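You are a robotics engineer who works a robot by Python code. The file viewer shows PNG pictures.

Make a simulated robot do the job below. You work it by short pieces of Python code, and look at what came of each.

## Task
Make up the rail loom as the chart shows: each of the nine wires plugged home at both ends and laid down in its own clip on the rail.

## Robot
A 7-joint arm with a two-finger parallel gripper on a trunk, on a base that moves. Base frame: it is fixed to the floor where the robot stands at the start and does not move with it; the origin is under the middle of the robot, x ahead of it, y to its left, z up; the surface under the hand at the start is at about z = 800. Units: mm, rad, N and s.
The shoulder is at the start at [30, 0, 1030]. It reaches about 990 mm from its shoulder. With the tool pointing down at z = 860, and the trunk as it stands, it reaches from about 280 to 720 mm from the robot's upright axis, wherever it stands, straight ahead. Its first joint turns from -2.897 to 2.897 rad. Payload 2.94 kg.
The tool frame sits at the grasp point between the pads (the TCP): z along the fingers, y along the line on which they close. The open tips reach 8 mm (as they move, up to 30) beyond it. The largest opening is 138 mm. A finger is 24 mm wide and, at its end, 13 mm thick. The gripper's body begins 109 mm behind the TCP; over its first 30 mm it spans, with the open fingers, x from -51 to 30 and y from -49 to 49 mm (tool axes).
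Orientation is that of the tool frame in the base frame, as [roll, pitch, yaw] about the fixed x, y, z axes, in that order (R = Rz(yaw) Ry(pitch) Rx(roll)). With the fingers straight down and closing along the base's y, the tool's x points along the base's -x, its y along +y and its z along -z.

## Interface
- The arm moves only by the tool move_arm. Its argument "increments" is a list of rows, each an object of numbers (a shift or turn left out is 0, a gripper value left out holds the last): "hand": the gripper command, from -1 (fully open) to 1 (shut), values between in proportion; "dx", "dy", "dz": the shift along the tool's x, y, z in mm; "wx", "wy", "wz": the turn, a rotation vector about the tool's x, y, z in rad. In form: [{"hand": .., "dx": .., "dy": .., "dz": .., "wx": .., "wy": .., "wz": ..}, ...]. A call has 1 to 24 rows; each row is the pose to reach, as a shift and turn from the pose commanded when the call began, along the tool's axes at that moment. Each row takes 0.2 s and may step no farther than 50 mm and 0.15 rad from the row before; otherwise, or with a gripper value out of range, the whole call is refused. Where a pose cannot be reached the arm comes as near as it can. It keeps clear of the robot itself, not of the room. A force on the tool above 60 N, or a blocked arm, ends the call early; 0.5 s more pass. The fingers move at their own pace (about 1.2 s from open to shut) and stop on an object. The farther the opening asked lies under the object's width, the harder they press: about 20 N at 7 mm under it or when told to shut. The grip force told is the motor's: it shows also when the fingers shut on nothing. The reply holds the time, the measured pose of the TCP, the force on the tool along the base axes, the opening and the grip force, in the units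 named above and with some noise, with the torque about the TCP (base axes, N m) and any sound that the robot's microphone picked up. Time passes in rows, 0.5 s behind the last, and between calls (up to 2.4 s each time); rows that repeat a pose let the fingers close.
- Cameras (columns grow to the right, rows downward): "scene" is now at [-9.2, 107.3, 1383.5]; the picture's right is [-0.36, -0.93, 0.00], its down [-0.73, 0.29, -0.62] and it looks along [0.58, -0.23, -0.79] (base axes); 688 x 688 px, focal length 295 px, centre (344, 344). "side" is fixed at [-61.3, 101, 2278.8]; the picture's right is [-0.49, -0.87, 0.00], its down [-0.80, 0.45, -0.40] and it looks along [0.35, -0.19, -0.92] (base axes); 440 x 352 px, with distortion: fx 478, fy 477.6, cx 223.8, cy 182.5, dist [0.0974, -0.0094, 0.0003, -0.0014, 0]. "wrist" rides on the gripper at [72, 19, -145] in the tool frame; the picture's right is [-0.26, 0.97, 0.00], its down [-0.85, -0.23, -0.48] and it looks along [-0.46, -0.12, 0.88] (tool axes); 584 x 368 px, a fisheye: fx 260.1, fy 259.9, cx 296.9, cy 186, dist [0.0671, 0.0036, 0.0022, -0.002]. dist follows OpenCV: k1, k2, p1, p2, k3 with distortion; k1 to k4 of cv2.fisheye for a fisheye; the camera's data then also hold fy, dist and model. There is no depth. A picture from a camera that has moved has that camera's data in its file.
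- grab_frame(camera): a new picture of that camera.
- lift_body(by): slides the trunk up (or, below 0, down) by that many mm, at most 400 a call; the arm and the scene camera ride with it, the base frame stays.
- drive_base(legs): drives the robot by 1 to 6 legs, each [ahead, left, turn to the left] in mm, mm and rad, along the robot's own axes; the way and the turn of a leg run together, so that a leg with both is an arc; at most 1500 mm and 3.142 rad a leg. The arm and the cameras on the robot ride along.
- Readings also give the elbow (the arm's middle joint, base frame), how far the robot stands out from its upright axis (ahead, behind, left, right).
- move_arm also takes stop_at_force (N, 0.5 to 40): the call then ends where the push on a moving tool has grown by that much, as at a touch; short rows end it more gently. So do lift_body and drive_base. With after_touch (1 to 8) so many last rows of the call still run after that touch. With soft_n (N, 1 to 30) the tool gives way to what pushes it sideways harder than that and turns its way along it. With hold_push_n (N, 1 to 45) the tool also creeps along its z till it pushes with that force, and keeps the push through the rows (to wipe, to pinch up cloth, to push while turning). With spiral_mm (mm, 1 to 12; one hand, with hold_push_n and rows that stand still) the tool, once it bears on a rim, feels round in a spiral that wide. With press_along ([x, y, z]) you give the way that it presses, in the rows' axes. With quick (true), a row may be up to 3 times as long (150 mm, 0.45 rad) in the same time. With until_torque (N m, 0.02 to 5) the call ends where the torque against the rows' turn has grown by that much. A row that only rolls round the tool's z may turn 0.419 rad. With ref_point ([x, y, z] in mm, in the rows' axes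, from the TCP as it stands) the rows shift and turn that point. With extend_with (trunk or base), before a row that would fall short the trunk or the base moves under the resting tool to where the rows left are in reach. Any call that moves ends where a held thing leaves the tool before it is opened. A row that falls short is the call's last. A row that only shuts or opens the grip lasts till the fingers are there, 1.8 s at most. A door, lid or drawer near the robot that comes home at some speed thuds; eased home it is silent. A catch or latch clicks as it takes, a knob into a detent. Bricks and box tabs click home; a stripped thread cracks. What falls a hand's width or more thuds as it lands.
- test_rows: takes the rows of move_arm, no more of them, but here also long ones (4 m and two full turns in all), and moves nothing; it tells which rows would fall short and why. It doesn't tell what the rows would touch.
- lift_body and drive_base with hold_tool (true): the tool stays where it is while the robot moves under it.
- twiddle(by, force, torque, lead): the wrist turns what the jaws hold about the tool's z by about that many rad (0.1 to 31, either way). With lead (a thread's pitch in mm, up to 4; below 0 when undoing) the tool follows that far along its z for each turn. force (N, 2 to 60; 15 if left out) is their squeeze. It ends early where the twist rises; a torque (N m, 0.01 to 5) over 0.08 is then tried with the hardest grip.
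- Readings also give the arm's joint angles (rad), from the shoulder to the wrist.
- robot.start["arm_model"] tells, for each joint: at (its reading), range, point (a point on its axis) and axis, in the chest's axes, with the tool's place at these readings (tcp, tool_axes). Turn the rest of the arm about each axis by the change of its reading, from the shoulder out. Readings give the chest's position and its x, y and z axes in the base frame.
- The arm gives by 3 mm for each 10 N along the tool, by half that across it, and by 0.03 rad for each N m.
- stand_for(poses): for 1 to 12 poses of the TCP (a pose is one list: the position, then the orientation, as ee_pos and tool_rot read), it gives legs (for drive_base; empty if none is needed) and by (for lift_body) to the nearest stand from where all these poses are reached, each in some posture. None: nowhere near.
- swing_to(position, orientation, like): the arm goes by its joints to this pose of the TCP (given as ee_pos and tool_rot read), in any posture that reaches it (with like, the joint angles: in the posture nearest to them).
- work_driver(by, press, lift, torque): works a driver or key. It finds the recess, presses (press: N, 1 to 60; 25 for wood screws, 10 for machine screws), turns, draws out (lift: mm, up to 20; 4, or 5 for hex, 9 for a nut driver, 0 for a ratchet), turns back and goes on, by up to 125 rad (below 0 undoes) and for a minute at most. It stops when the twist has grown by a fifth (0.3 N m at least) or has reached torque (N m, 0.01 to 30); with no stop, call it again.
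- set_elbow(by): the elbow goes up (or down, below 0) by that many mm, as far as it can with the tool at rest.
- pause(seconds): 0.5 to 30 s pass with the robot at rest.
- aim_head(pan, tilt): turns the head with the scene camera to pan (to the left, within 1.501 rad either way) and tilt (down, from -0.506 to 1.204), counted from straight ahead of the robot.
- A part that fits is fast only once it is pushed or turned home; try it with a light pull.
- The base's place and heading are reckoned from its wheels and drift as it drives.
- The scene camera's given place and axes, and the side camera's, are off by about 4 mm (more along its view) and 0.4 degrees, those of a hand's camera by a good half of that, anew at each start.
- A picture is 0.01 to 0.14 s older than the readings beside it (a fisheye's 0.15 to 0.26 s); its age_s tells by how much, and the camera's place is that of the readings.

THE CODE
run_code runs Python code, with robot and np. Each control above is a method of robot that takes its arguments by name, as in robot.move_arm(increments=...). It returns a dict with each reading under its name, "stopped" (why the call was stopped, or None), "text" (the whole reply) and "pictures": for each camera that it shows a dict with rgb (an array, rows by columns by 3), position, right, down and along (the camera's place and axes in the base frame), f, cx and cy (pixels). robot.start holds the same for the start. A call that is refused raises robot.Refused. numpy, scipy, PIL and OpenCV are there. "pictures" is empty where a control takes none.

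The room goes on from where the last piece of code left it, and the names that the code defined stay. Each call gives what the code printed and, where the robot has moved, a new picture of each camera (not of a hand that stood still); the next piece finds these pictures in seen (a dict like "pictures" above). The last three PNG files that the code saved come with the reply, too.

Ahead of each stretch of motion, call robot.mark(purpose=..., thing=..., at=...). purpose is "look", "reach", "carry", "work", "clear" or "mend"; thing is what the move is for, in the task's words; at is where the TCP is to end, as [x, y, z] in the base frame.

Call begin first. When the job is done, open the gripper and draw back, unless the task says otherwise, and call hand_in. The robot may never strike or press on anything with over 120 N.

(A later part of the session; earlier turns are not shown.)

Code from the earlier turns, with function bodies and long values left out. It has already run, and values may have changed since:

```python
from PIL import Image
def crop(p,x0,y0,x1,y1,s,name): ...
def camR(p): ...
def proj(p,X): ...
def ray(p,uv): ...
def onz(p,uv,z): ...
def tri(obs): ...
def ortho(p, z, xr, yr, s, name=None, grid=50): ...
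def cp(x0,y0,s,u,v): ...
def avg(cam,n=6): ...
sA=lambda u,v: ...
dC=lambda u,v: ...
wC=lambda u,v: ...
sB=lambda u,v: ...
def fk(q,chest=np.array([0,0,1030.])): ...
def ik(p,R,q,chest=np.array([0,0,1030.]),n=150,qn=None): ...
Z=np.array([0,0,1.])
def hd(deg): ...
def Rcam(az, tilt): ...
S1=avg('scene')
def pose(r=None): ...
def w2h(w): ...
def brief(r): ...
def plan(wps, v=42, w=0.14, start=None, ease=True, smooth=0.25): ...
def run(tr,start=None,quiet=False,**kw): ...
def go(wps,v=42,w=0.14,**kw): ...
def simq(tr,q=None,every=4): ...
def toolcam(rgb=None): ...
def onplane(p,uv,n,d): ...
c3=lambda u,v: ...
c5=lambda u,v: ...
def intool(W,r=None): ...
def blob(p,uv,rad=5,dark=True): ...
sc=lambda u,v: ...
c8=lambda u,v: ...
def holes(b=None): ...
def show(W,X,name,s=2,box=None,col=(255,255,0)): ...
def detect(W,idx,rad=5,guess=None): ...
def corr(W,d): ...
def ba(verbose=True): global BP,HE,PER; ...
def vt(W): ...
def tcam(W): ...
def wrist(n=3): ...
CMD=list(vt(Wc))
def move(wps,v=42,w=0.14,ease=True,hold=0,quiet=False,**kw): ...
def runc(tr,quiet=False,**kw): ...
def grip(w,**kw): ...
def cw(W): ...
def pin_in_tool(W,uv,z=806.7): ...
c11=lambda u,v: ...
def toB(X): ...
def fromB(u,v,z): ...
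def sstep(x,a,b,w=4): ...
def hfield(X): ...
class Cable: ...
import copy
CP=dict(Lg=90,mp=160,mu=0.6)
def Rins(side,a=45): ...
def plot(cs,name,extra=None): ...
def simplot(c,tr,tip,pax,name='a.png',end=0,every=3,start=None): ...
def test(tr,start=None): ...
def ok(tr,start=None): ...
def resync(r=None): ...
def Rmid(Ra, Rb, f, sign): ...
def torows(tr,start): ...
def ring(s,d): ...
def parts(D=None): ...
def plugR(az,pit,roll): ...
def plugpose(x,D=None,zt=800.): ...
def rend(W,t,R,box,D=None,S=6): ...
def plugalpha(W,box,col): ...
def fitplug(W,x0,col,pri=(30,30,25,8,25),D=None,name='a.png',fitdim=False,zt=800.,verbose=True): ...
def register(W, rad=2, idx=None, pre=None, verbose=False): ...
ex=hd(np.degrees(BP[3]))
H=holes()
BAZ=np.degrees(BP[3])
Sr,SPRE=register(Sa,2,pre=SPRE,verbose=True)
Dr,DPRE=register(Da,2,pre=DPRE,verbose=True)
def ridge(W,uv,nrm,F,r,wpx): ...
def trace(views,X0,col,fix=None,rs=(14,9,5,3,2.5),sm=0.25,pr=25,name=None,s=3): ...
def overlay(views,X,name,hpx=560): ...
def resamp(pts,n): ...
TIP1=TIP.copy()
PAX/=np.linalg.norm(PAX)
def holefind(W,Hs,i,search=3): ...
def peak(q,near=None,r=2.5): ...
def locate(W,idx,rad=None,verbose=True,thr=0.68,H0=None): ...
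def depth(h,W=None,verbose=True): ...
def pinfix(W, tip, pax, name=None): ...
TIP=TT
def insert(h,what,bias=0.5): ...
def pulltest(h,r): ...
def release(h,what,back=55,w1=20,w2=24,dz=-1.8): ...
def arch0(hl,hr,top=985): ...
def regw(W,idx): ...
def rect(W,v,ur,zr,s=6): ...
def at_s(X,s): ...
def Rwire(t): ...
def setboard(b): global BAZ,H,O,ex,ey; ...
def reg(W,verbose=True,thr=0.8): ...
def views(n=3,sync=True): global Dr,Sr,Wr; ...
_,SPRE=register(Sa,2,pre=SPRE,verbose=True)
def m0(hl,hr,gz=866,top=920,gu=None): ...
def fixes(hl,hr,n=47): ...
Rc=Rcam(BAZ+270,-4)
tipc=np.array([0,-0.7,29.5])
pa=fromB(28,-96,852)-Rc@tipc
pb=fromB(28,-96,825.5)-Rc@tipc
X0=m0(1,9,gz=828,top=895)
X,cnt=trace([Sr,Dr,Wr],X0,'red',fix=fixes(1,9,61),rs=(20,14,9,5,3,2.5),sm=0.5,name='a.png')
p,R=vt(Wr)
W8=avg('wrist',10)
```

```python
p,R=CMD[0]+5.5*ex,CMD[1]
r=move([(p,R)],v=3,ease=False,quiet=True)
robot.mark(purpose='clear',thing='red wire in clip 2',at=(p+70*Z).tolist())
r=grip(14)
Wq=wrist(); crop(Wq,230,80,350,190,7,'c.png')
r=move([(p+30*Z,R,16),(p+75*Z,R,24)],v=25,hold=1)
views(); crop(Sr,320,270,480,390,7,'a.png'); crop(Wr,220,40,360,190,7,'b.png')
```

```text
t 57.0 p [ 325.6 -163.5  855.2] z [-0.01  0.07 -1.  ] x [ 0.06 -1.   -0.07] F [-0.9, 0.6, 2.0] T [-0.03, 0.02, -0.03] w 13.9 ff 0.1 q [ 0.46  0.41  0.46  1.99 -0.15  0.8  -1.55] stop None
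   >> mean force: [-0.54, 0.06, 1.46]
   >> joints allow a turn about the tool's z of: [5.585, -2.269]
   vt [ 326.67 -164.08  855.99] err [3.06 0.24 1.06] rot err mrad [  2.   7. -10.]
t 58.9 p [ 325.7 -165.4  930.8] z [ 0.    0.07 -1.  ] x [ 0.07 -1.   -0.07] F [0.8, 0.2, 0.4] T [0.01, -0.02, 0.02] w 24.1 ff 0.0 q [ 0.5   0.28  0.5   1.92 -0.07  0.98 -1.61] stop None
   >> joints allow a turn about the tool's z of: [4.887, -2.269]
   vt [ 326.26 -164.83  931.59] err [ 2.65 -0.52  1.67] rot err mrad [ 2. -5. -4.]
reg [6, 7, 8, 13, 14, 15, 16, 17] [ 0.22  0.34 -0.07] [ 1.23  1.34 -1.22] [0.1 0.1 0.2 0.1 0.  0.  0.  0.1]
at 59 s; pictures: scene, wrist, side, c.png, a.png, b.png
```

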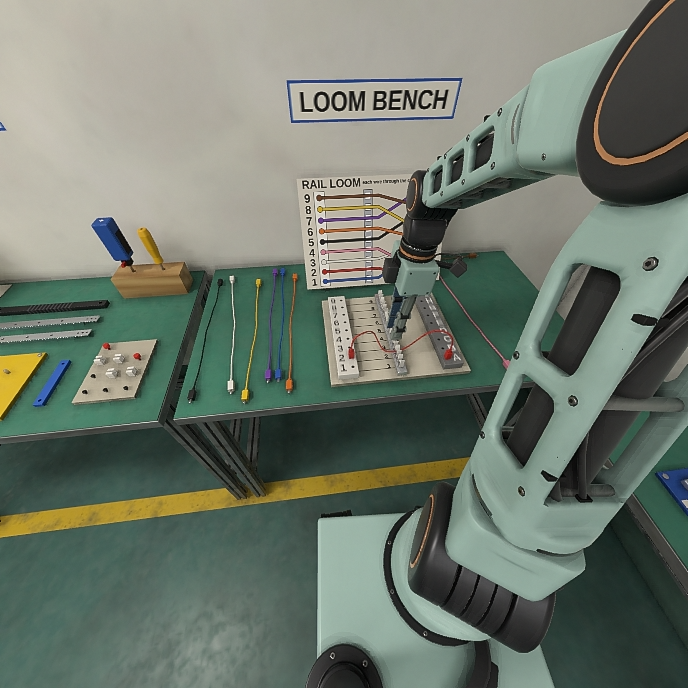

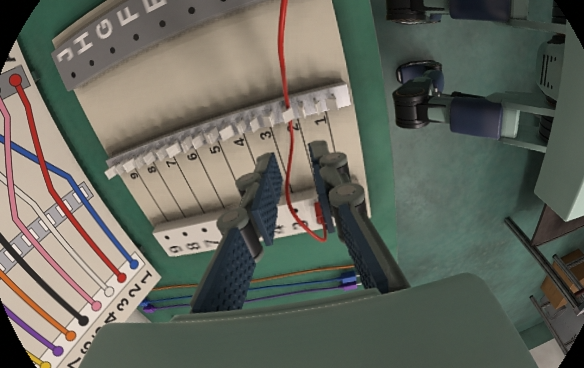

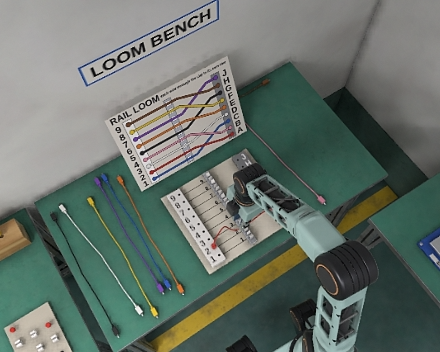

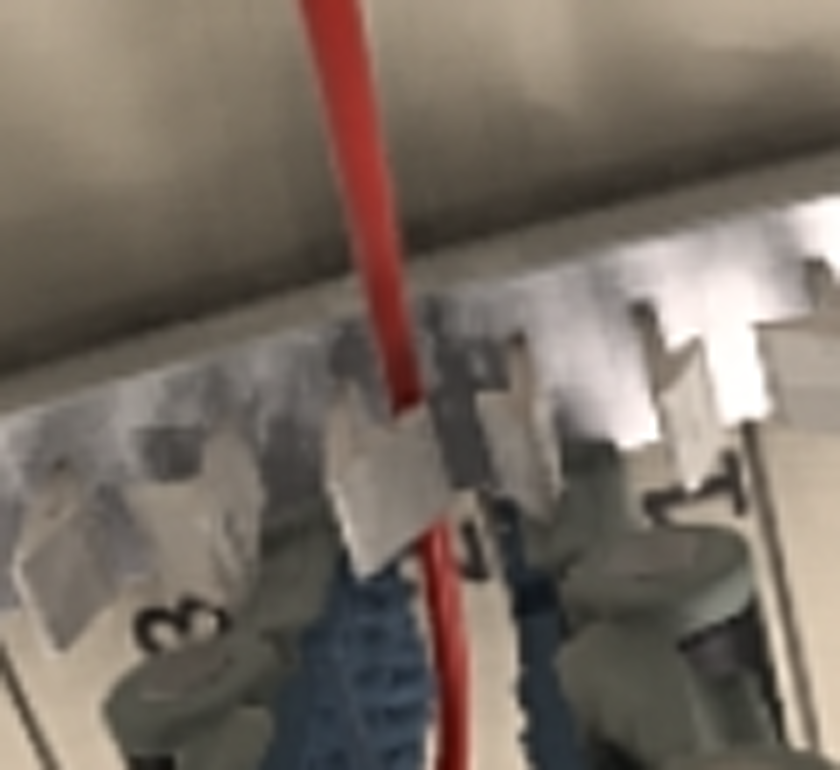

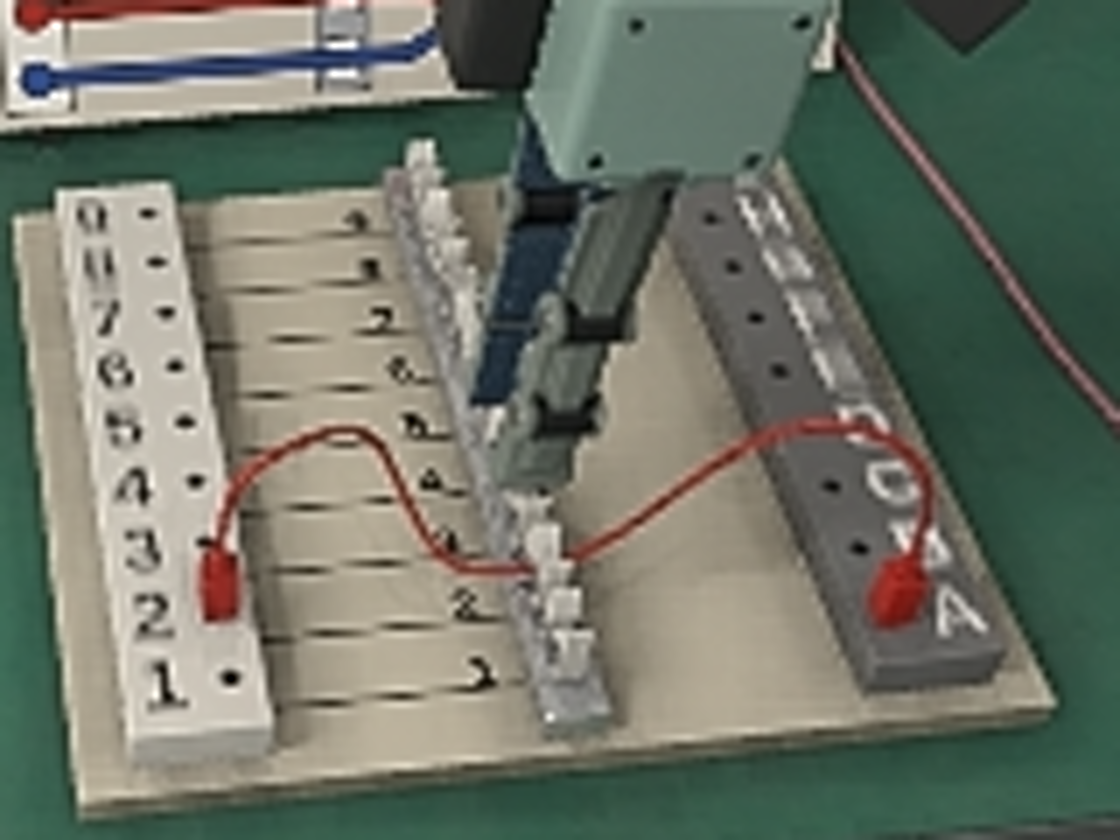

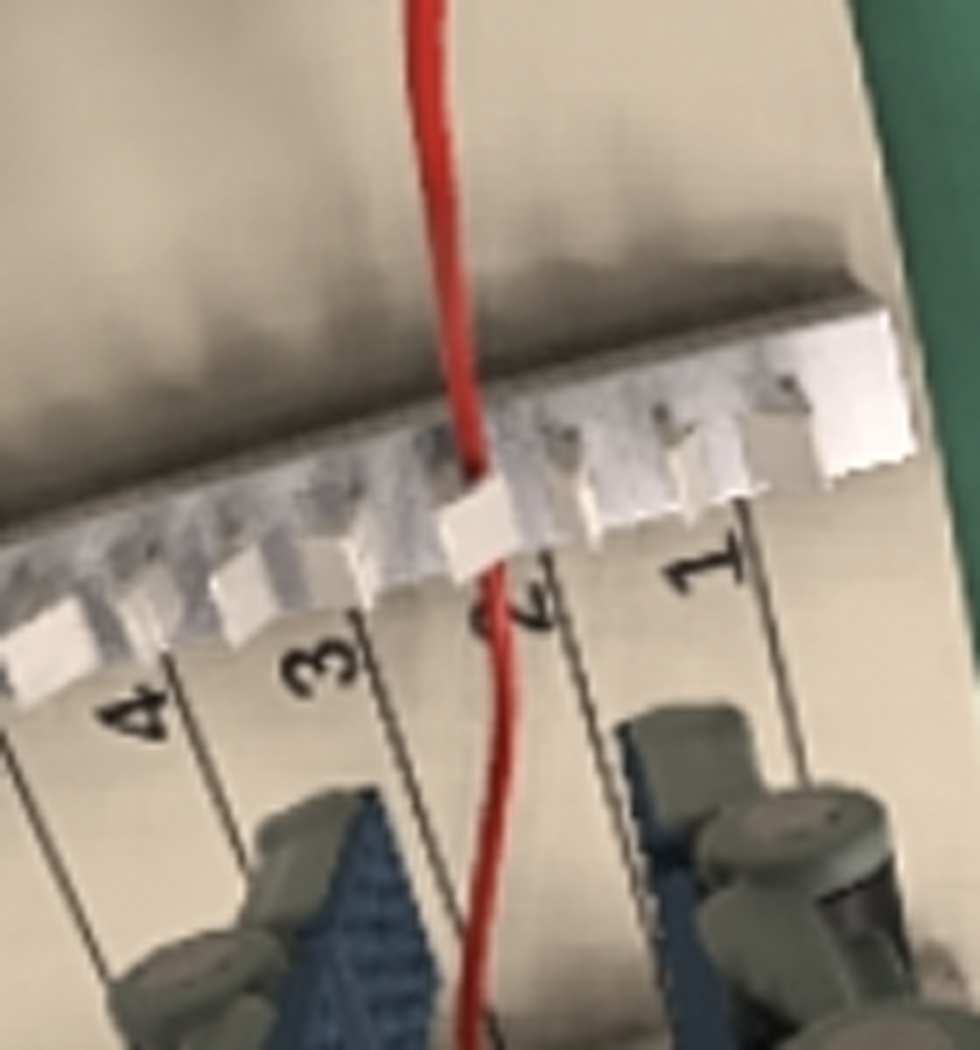

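```python
X,cnt=trace([Sr,Dr,Wr],X,'red',fix=fixes(1,9,61),rs=(14,9,5,3,2.5),sm=0.5,name='a.png'); DONE={'red':X.copy()}
print(np.c_[toB(X),cnt.T][6:56:2].round(0).tolist())
S1r=register(S1,2,pre=SPRE)[0]
ortho(Sr,804,(200,760),(40,380),2.2,'b.png',grid=20);
```

```text
[[30.0, 2.0, 868.0, 1.0, 0.0, 1.0], [28.0, -1.0, 881.0, 1.0, 0.0, 1.0], [34.0, -8.0, 891.0, 0.0, 0.0, 1.0], [39.0, -21.0, 897.0, 1.0, 1.0, 1.0], [46.0, -39.0, 898.0, 1.0, 1.0, 1.0], [52.0, -53.0, 887.0, 1.0, 1.0, 1.0], [52.0, -60.0, 874.0, 1.0, 1.0, 1.0], [50.0, -66.0, 860.0, 0.0, 1.0, 1.0], [45.0, -73.0, 846.0, 1.0, 1.0, 1.0], [41.0, -82.0, 836.0, 1.0, 1.0, 1.0], [39.0, -91.0, 829.0, 0.0, 1.0, 1.0], [38.0, -101.0, 828.0, 1.0, 0.0, 1.0], [36.0, -112.0, 830.0, 1.0, 0.0, 0.0], [34.0, -123.0, 836.0, 1.0, 0.0, 1.0], [32.0, -133.0, 845.0, 1.0, 0.0, 1.0], [30.0, -142.0, 855.0, 1.0, 1.0, 1.0], [28.0, -150.0, 867.0, 1.0, 1.0, 1.0], [26.0, -158.0, 881.0, 1.0, 1.0, 1.0], [24.0, -169.0, 895.0, 1.0, 1.0, 1.0], [20.0, -182.0, 908.0, 1.0, 0.0, 1.0], [14.0, -199.0, 913.0, 1.0, 0.0, 1.0], [9.0, -215.0, 908.0, 1.0, 0.0, 0.0], [7.0, -225.0, 897.0, 1.0, 0.0, 0.0], [8.0, -231.0, 884.0, 1.0, 0.0, 0.0], [8.0, -235.0, 869.0, 1.0, 0.0, 0.0]]
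at 59 s; pictures: a.png, b.png
```

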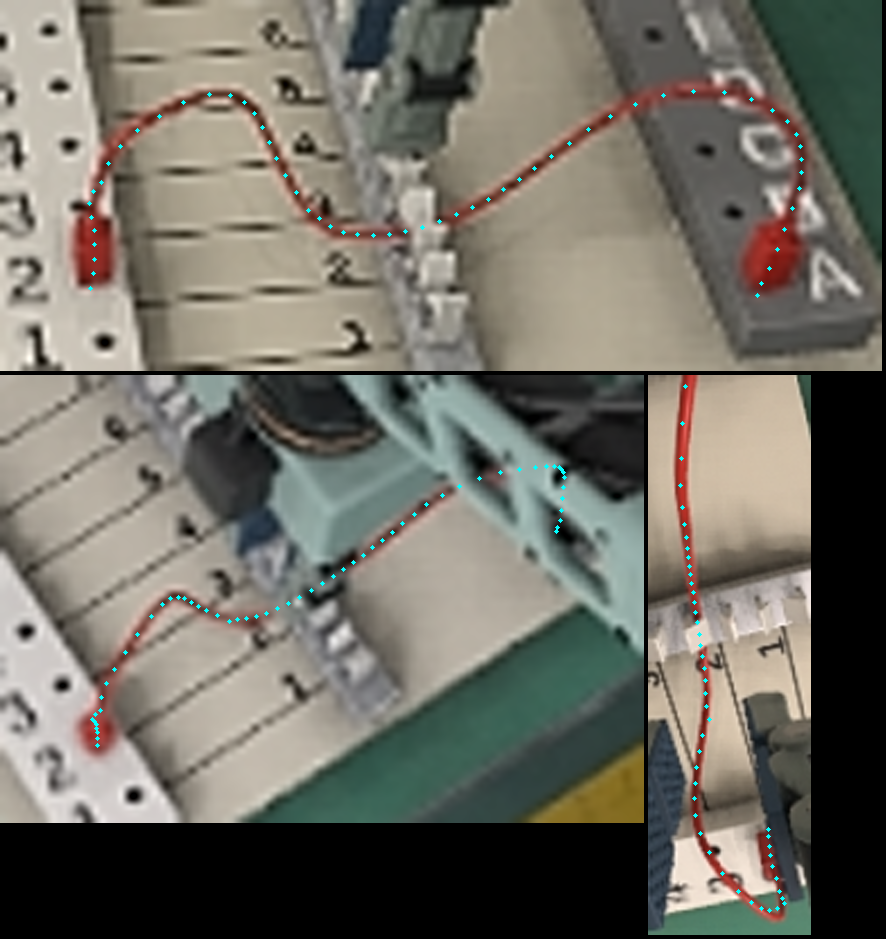

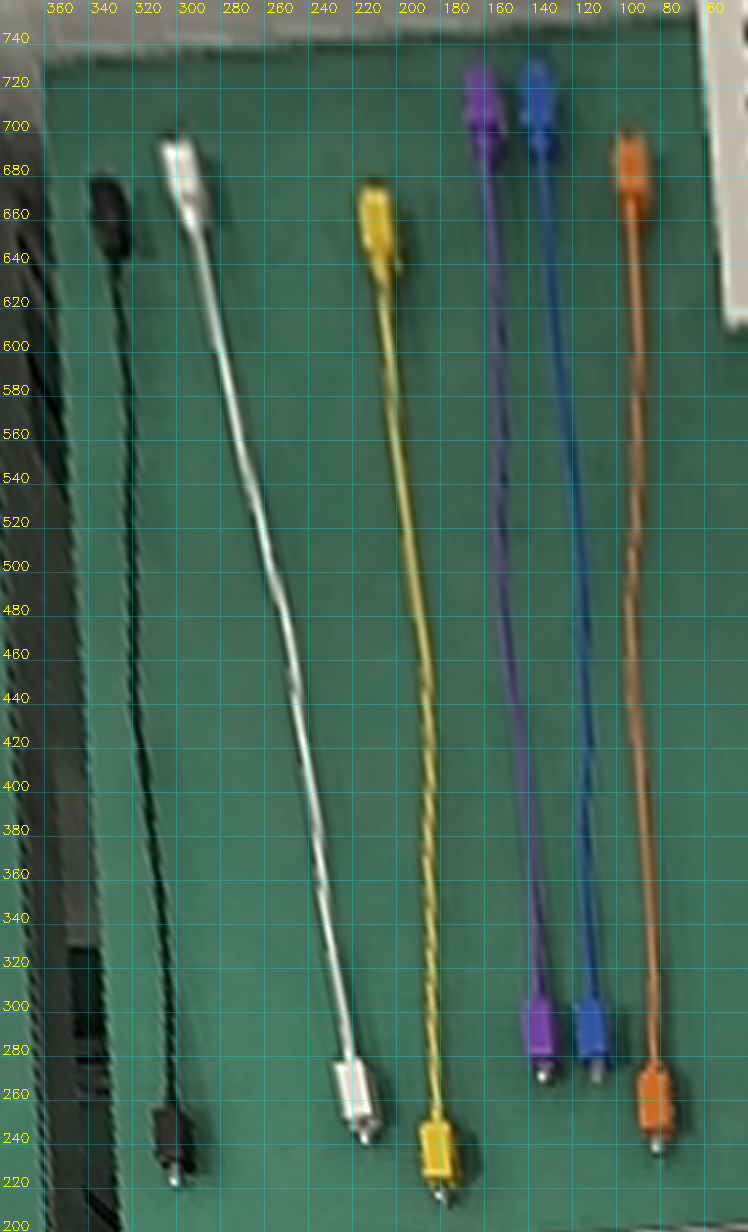

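```python
def reach(wp,purpose,thing,at,v=42,w=0.145,extra=[],hold=1):
    tr=plan(wp,start=tuple(CMD),v=v,w=w); o=ok(tr+extra)
    if not o[0]: print('NOT RUN',o[1]); return None
    robot.mark(purpose=purpose,thing=thing,at=np.round(at,0).tolist()); return runc(tr+[tr[-1]]*hold)
Rg=Rcam(184,45); tipw=np.array([268,109,806.3]); pg=tipw-Rg@TIP1; pre=pg+[18,1,0]-42*Rg[:,2]; Ra=CMD[1]
r=reach([(np.array([335,-120,975.]),Rmid(Ra,Rg,0.2,1),24),(np.array([370,40,950.]),Rmid(Ra,Rg,0.7,1),20),(pre,Rg,16)],'reach','blue wire, first plug',pg,extra=[(pg,Rg,16)])
views(); t,R,x=fitplug(Wr,[268,109,184,0,0],'blue',pri=(30,30,25,0.3,0.3),name='b.png'); crop(Wr,220,70,380,230,6,'a.png')
```

```text
NOT RUN would fall short: row 12, 13, 14 (row 12: joint 6 at its end (1 is at the shoulder); short by 11.0 mm and 0.052 rad; another posture of the arm reaches the last pose; with extend_with the robot looks for a place from which the rows are in reach)
reg [6, 7, 8, 13, 14, 15, 16, 17] [ 0.21  0.34 -0.07] [ 1.23  1.35 -1.23] [0.1 0.1 0.2 0.1 0.  0.  0.  0.1]
plug tip [266.61 109.91 806.23] az,pitch,roll [180.18   0.1   -0.02] dims [] cost 1.12
at 59 s; pictures: scene, wrist, side, b.png, a.png
```

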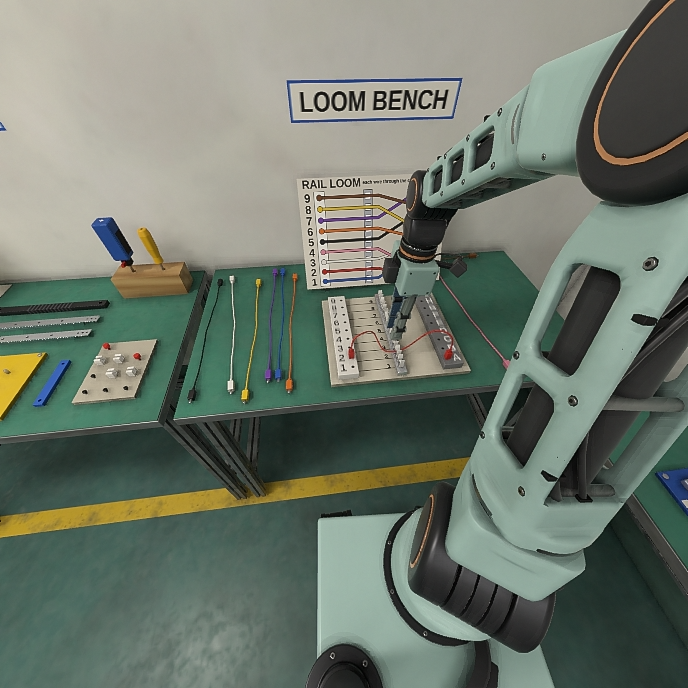

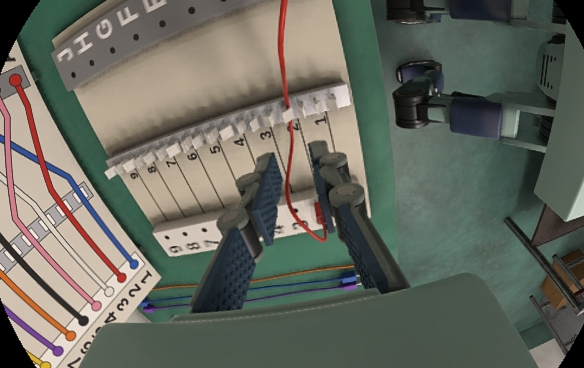

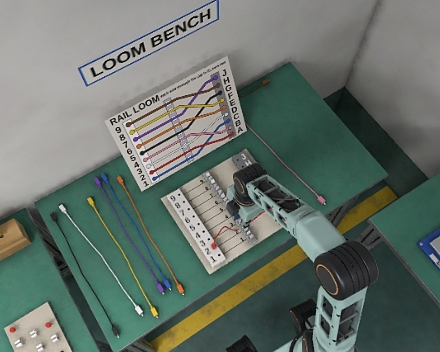

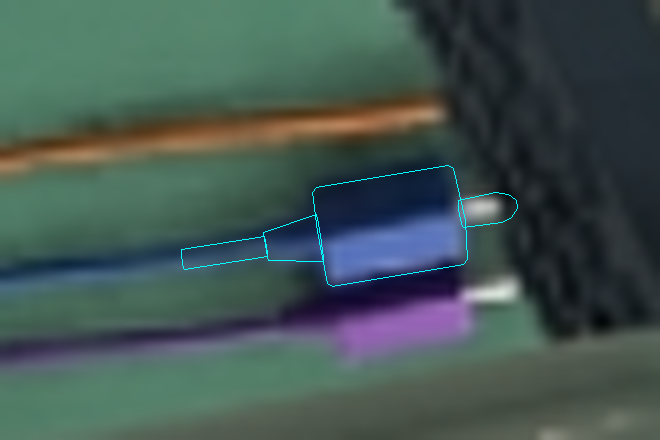

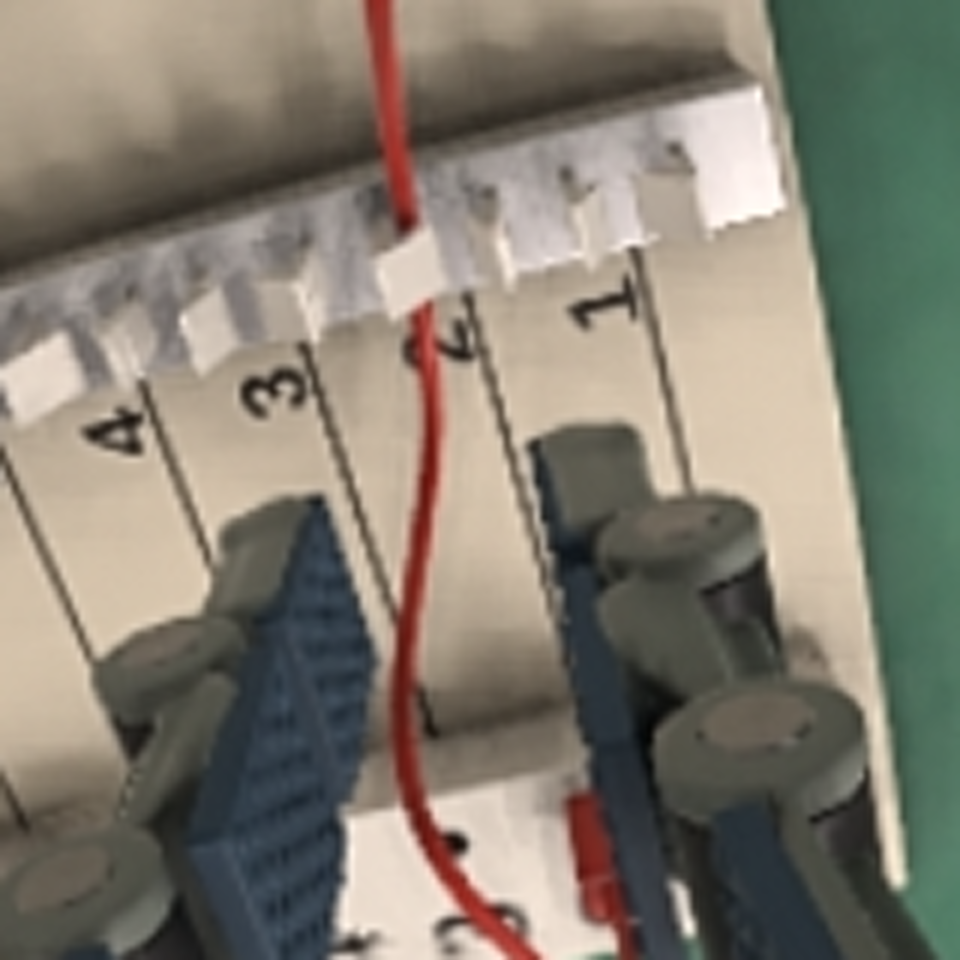

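```python
Rg=Rcam(182,45); tipw=np.array([267,109.5,806.3]); pg=tipw-Rg@TIP1; ps=pg+[17,0.6,0]; Rp=Rcam(182,40); pre=ps+[4,0,34]; Ra=CMD[1]
r=reach([(np.array([330,-120,975.]),Rmid(Ra,Rp,0.2,1),24),(np.array([335,50,945.]),Rmid(Ra,Rp,0.72,1),20),(pre,Rp,15)],'reach','blue wire, first plug',pg,extra=[(ps,Rg,16),(pg,Rg,16)])
if r: views(); t,R,x=fitplug(Wr,[267,109.5,182,0,0],'blue',pri=(30,30,25,0.3,0.3),name=None); crop(Wr,220,70,380,230,6,'a.png')
```

```text
t 62.5 p [330.6 113.8 863.7] z [-0.64 -0.02 -0.76] x [-0.76 -0.02  0.64] F [-1.0, 0.0, 0.0] T [0.01, -0.01, 0.03] w 15.6 ff 0.0 q [-0.32  1.08  0.24  0.89  0.09  1.82  0.47] stop None
   >> joints allow a turn about the tool's z of: [2.793, -3.84]
   vt [331.4  113.04 862.99] err [ 1.93  0.83 -2.06] rot err mrad [-3.  5. -8.]
reg [0, 2, 3, 4, 10, 14, 15] [0.23 0.62 1.07] [-0.08  0.17 -3.45] [0.1 0.  0.  0.  0.  0.1 0.1]
plug tip [267.59 108.58 806.27] az,pitch,roll [183.5    0.17   0.53] dims [] cost 1.01
at 63 s; pictures: scene, wrist, side, a.png
```

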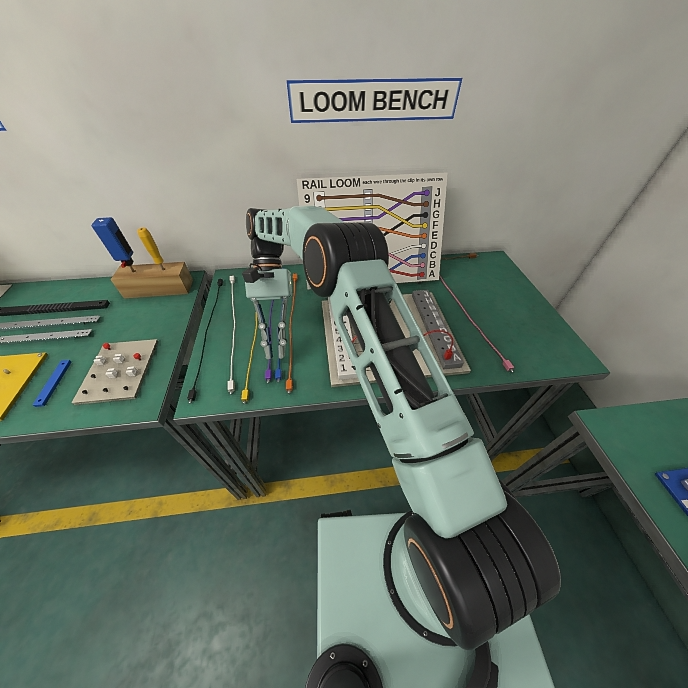

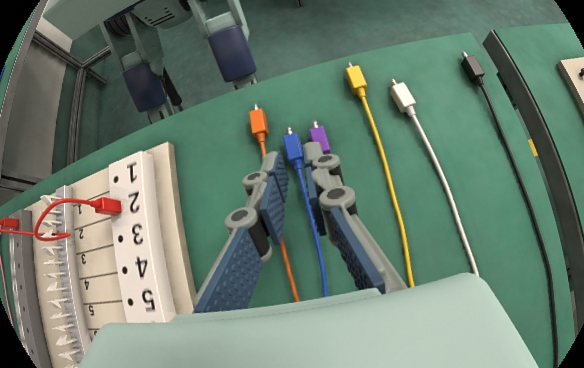

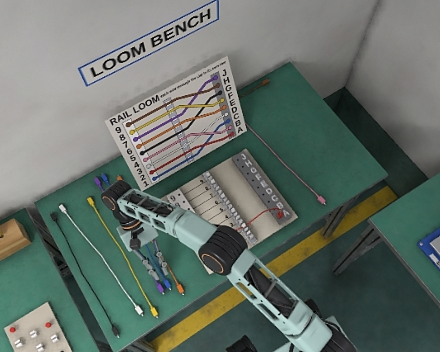

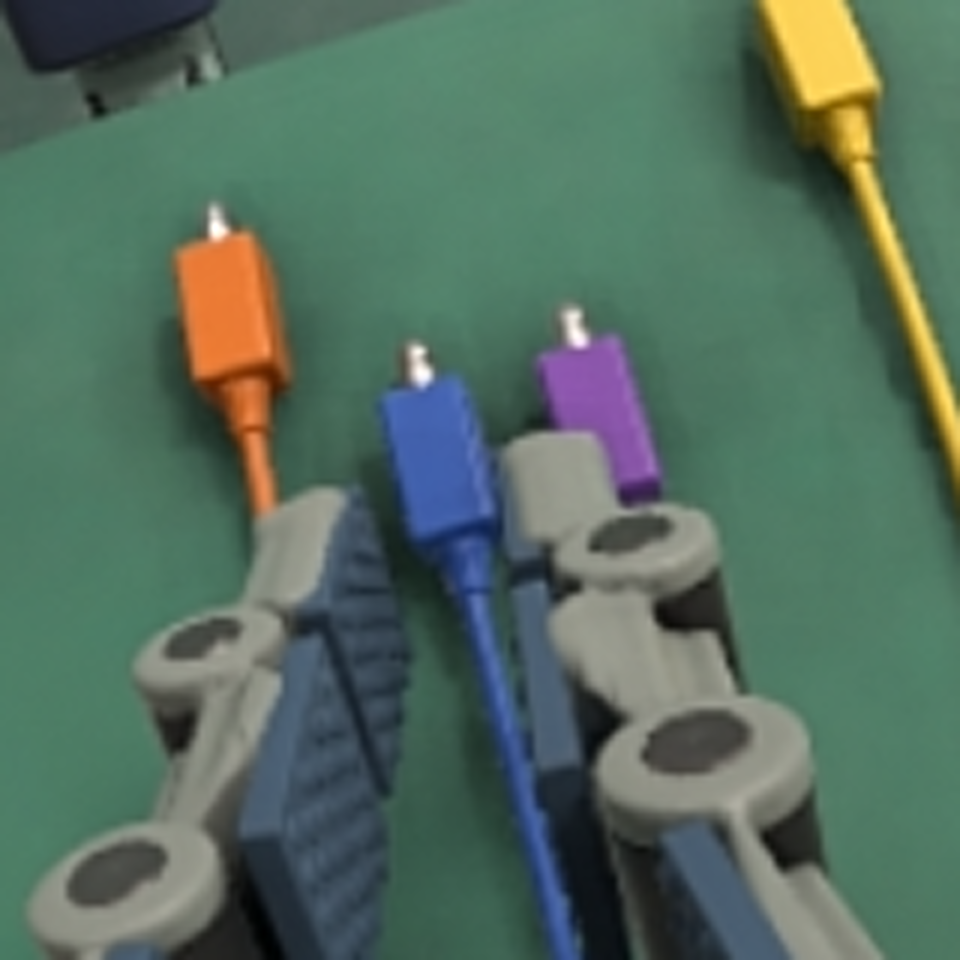

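```python
Rg=Rcam(x[2],45); pg=t-Rg@TIP1; pg[2]=831.3; back=-hd(x[2]); ps=pg+17*back; print(pg)
robot.mark(purpose='reach',thing='blue wire, first plug',at=pg.tolist())
r=move([(ps+[0,0,12],Rg,13),(ps,Rg,13)],v=8,stop_at_force=5)
Wt=wrist(); crop(Wt,220,70,380,230,5,'a.png')
if not r['stopped']:
    r=grip(34); Wt=reg(wrist()); crop(Wt,220,70,380,230,5,'b.png')
```

```text
[308.99 111.78 831.3 ]
t 64.4 p [327.2 112.2 832.5] z [-0.71 -0.04 -0.7 ] x [-0.7  -0.04  0.71] F [-0.6, 0.3, -0.4] T [0.0, -0.02, -0.01] w 14.0 ff 0.0 q [-0.33  1.2   0.24  0.78  0.09  1.89  0.45] stop None
   >> joints allow a turn about the tool's z of: [2.793, -3.84]
   vt [327.33 112.48 832.68] err [ 1.36 -0.33  1.38] rot err mrad [-3.  3. -7.]
t 64.9 p [327.2 112.2 832.5] z [-0.71 -0.04 -0.7 ] x [-0.7  -0.03  0.71] F [0.1, 0.1, -0.2] T [-0.03, 0.01, 0.03] w 33.4 ff 0.0 q [-0.33  1.21  0.24  0.78  0.09  1.89  0.45] stop None
   >> mean force: [-0.14, -0.15, 0.08]
   >> joints allow a turn about the tool's z of: [2.793, -3.84]
   vt [327.43 112.47 832.68] err [ 1.46 -0.34  1.38] rot err mrad [-3.  3. -7.]
reg [0, 2, 3, 4] [-0.13  0.71 -0.07] [ 0.78 -0.87 -1.82] [0.1 0.1 0.  0.1]
at 65 s; pictures: scene, wrist, side, a.png, b.png
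```

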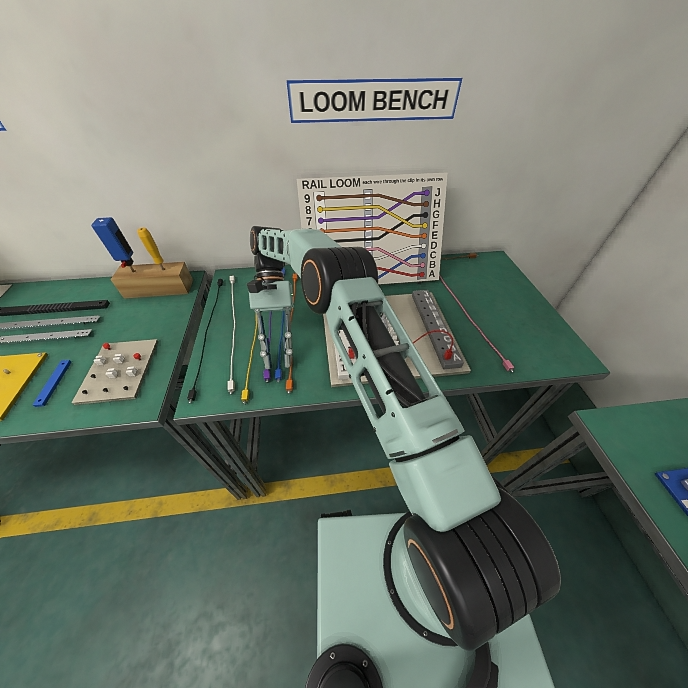

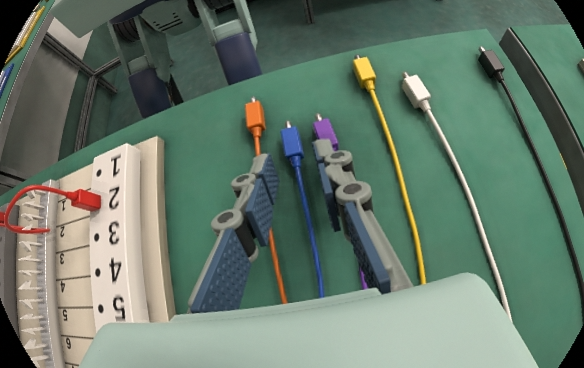

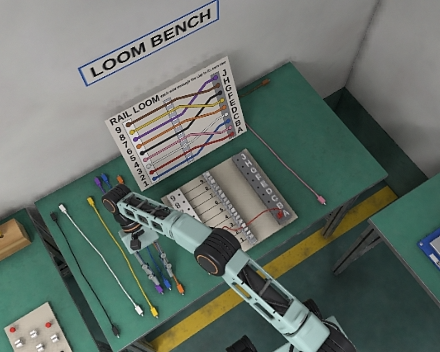

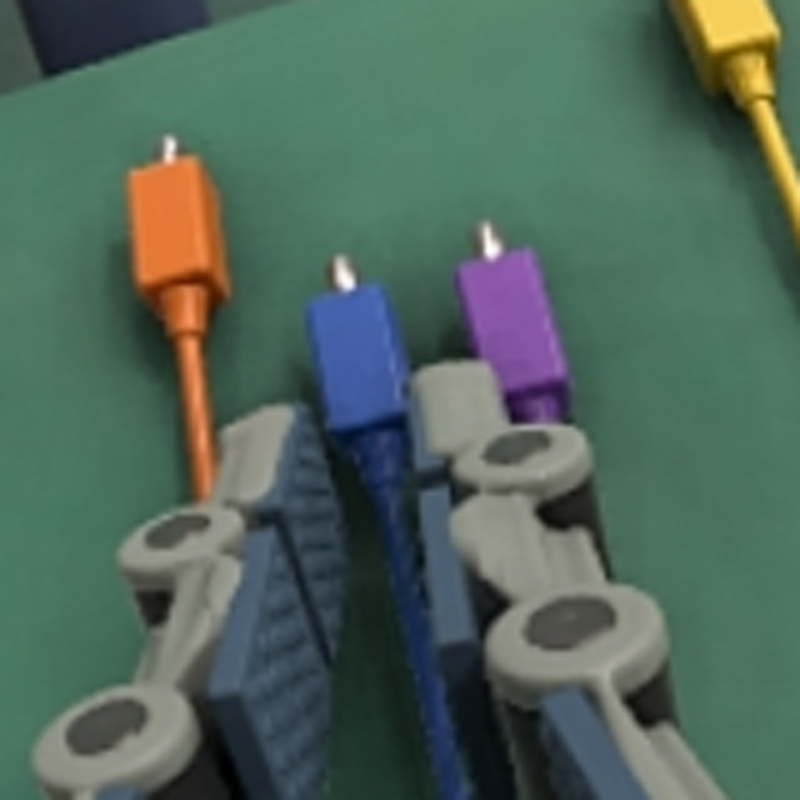

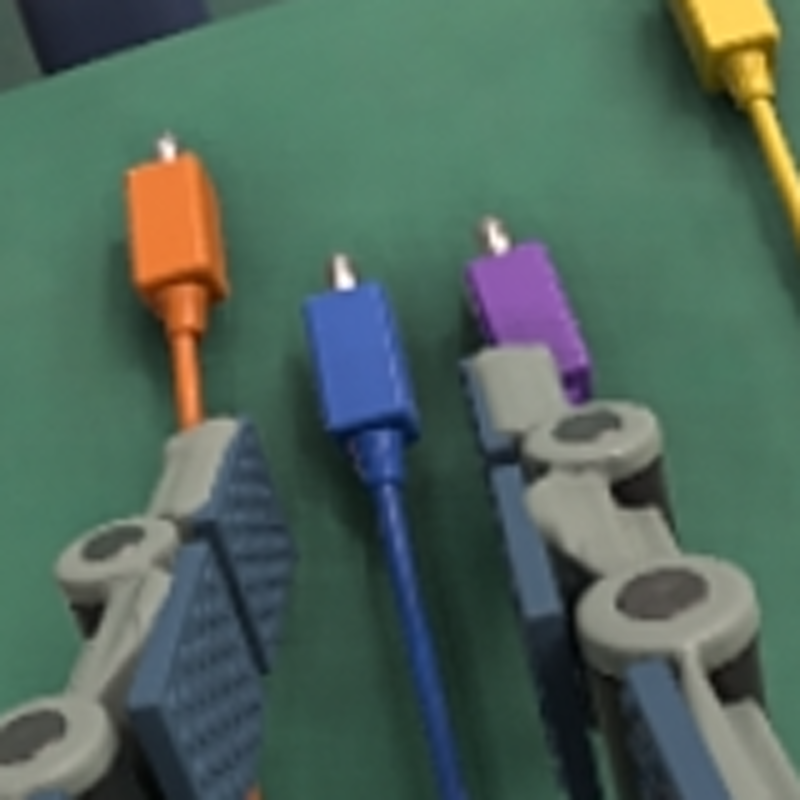

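```python
t,R,x=fitplug(Wt,x,'blue',pri=(30,30,25,0.3,0.3),name=None); p,R_=vt(Wt); pg=t-R_@TIP1; pg[2]=p[2]-0.8; d=pg-p; print(d)
p0=CMD[0].copy(); R0=CMD[1]
r=runc([(p0+[0,d[1],0],R0,17),(p0+[0,d[1],0],R0,17)]+[(p0+d*[f,1,1],R0,17) for f in (0.3,0.65,1,1)])
def measure_grip(col,x,pitch_sd=0.3,roll_sd=0.3):
    global TIP,PAX,Wt
    Wt=reg(wrist(),verbose=False); t,R,x=fitplug(Wt,x,col,pri=(30,30,25,pitch_sd,roll_sd),name=None); p,R_=vt(Wt); T=R_.T@(t-p); A=R_.T@R[:,0]; print('tip in tool',T,'axis',A,'along',T@[.707,0,.707],'across',T@[.707,0,-.707])
    TIP=T.copy(); TIP[1]=-0.6; A[1]=0; PAX=A/np.linalg.norm(A); return x
print('first grasp along/across',TIP1@[.707,0,.707],TIP1@[.707,0,-.707])
x=measure_grip('blue',x); crop(Wt,220,70,380,230,5,'a.png')
```

```text
plug tip [267.7  109.26 806.38] az,pitch,roll [183.73   1.06   3.43] dims [] cost 1.32
[-18.4   -1.36  -0.8 ]
t 66.4 p [308.7 109.4 831.5] z [-0.71 -0.04 -0.7 ] x [-0.7  -0.03  0.71] F [0.2, 0.2, 0.3] T [-0.01, -0.04, -0.03] w 16.5 ff 0.1 q [-0.32  1.13  0.24  0.93  0.1   1.81  0.44] stop None
   >> joints allow a turn about the tool's z of: [2.793, -3.84]
   vt [310.09 107.51 833.3 ] err [ 2.53 -3.94  2.8 ] rot err mrad [-4.  3. -8.]
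first grasp along/across 41.51765509174689 -24.748869185733597
plug tip [267.56 107.82 806.37] az,pitch,roll [183.87   1.22   3.74] dims [] cost 1.21
tip in tool [11.64  0.36 47.47] axis [ 0.69 -0.01  0.72] along 41.79121624472828 across -25.333393664557526
at 66 s; pictures: scene, wrist, side, a.png
```

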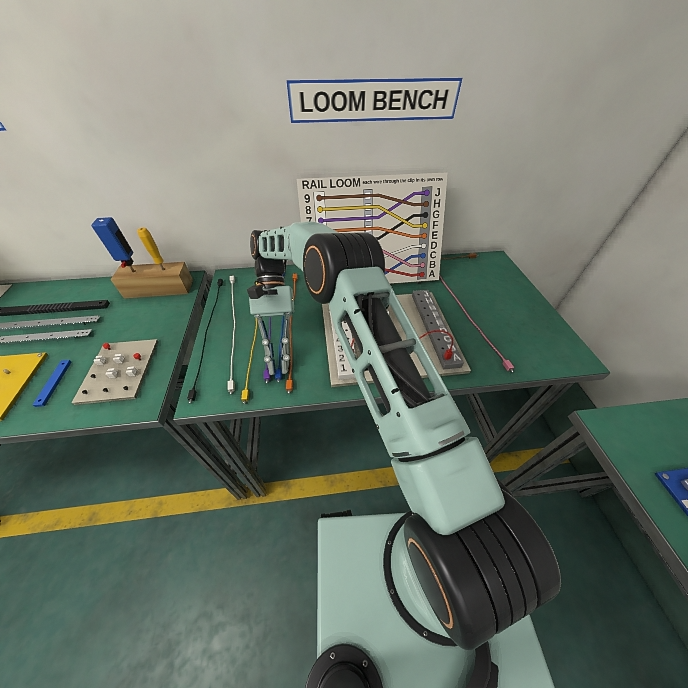

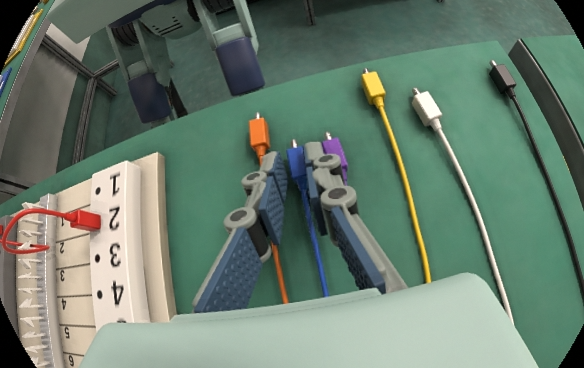

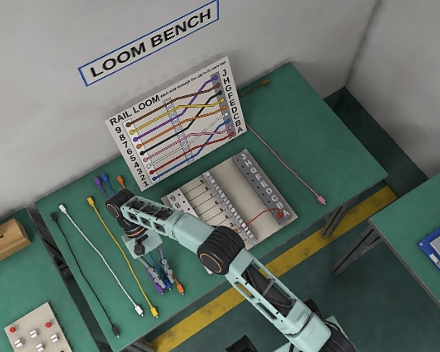

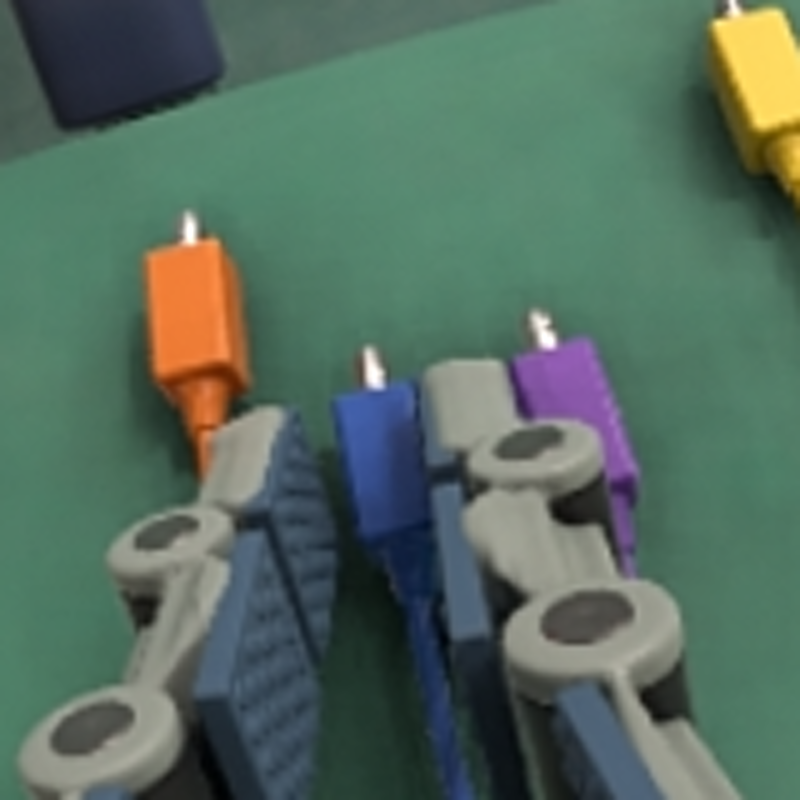

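```python
r=grip(0); Wt=wrist(); TIP=pinfix(Wt,TIP,PAX); CMD[0],CMD[1]=vt(reg(Wt))
def lying(tip,pts,L=456):
    X=resamp([tip]+[np.r_[p,803.] for p in pts],200); d=np.r_[0,np.cumsum(np.linalg.norm(np.diff(X,axis=0),axis=1))]; X=X[d<=L]; X[:,2]=np.where((d[:len(X)]<40)|(d[:len(X)]>L-40),806.5,802.2); return X
WIRES=dict(orange=[(236,82),(275,82),(360,85),(450,93),(560,90),(670,93),(705,95)],purple=[(268,135),(305,139),(400,143),(480,152),(600,153),(700,160),(740,163)],yellow=[(213,180),(250,181),(350,184),(460,186),(560,200),(640,207),(690,212)],white=[(239,214),(278,220),(380,236),(480,250),(580,277),(660,293),(705,302)],black=[(220,301),(255,302),(350,308),(440,320),(560,320),(650,328),(690,333)],pink=[(270,-455),(310,-446),(400,-428),(480,-412),(600,-397),(700,-381),(735,-375)])
def simrep(c,tr,name='z.jpg',end=0,others=True):
    c=copy.deepcopy(c); log=[c.x.copy()]; c.follow(tuple(CMD),tr,TIP,PAX,end=end,log=log); log.append(c.x.copy()); n=len(log)
    cs=[(np.c_[np.array(w),np.full(len(w),802)],(0,170,0)) for w in WIRES.values()]+[(w,(200,150,0)) for w in DONE.values()]
    plot(cs+[(log[i],(int(255*i/n),0,int(255*(1-i/n)))) for i in list(range(0,n-1,3))+[n-1]],name)
    print(' tip track',[tuple(int(q) for q in (x[-1][0],x[-1][1],x[-1][2]-800)) for x in log[::2]])
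    b=toB(c.x); f=lambda v:(np.interp(v,b[8:,1][::1 if b[-1,1]>b[0,1] else -1],b[8:,0][::1 if b[-1,1]>b[0,1] else -1])).round()
    print(' free plug',c.x[-3].round(),'dir',np.degrees(np.arctan2(*(c.x[-1]-c.x[-4])[[1,0]])).round(),'u at L strip, rail, R strip',f(0),f(-115),f(-230)); return c
c_=Cable(lying(CMD[0]+CMD[1]@TIP,[(305,111),(400,113),(500,114),(600,127),(700,135),(740,137)]),**CP)
RR_=Rins('R'); pin=H[11]-RR_@TIP; p0=CMD[0].copy(); res=[]
for x3,y3,z3,y4,z4 in [(415,-45,1200,-160,1090),(415,-55,1185,-175,1075)]:
    wp=[(p0+[-14,0,50],Rcam(184,36)),(np.array([295,112,1050.]),Rcam(186,-5)),(np.array([335,85,1190.]),Rcam(205,-24)),(np.array([x3,y3,z3]),Rcam(266,-28)),(np.array([395,y4,z4]),Rcam(274,-37)),(pin+np.array([4,14,85]),RR_),(pin+np.array([0,0,15]),RR_)]
    tr=plan(wp,start=tuple(CMD),v=42,w=0.135); o=ok(tr+[(pin+[0,0,-15],RR_,0)]); print(o[1][:160],len(tr))
    res.append((tr,simrep(c_,tr,'a.png')))
```

```text
t 67.0 p [308.3 109.7 831.5] z [-0.71 -0.04 -0.7 ] x [-0.7  -0.03  0.71] F [-0.9, 1.0, 0.0] T [0.02, -0.01, -0.01] w 13.3 ff 19.5 q [-0.32  1.13  0.24  0.93  0.1   1.81  0.44] stop None
   >> mean force: [-0.31, -0.05, 0.34]
   >> joints allow a turn about the tool's z of: [2.793, -3.84]
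   vt [309.74 107.81 833.32] err [ 2.18 -3.65  2.82] rot err mrad [-4.  3. -8.]
pin px shift along,across 0.25 -0.11 width px 6.7 -> [11.83 -0.67 47.52]
reg [0, 2, 3] [1.45 0.28 0.99] [ 1.32  1.36 -1.89] [0.1 0.1 0.1]
every row is in reach 30
 tip track [(720, 136, 6), (706, 135, 7), (688, 133, 7), (660, 131, 5), (610, 129, 1), (514, 125, 1), (417, 119, 10), (424, 123, 16), (434, 115, 21), (436, 91, 24), (429, 58, 15), (426, 47, 0), (426, 48, 0), (425, 50, 2), (425, 50, 2), (425, 50, 2)]
 free plug [417.  34. 809.] dir 63.0 u at L strip, rail, R strip 82.0 40.0 54.0
every row is in reach 30
 tip track [(720, 136, 6), (706, 135, 7), (688, 133, 7), (662, 131, 5), (613, 129, 1), (522, 126, 1), (419, 119, 8), (423, 123, 9), (433, 114, 11), (436, 89, 11), (431, 54, 5), (429, 49, 0), (429, 49, 1), (428, 51, 3), (428, 51, 3), (428, 51, 2)]
 free plug [419.  35. 809.] dir 61.0 u at L strip, rail, R strip 82.0 43.0 55.0
at 67 s; pictures: scene, wrist, side, a.png
```

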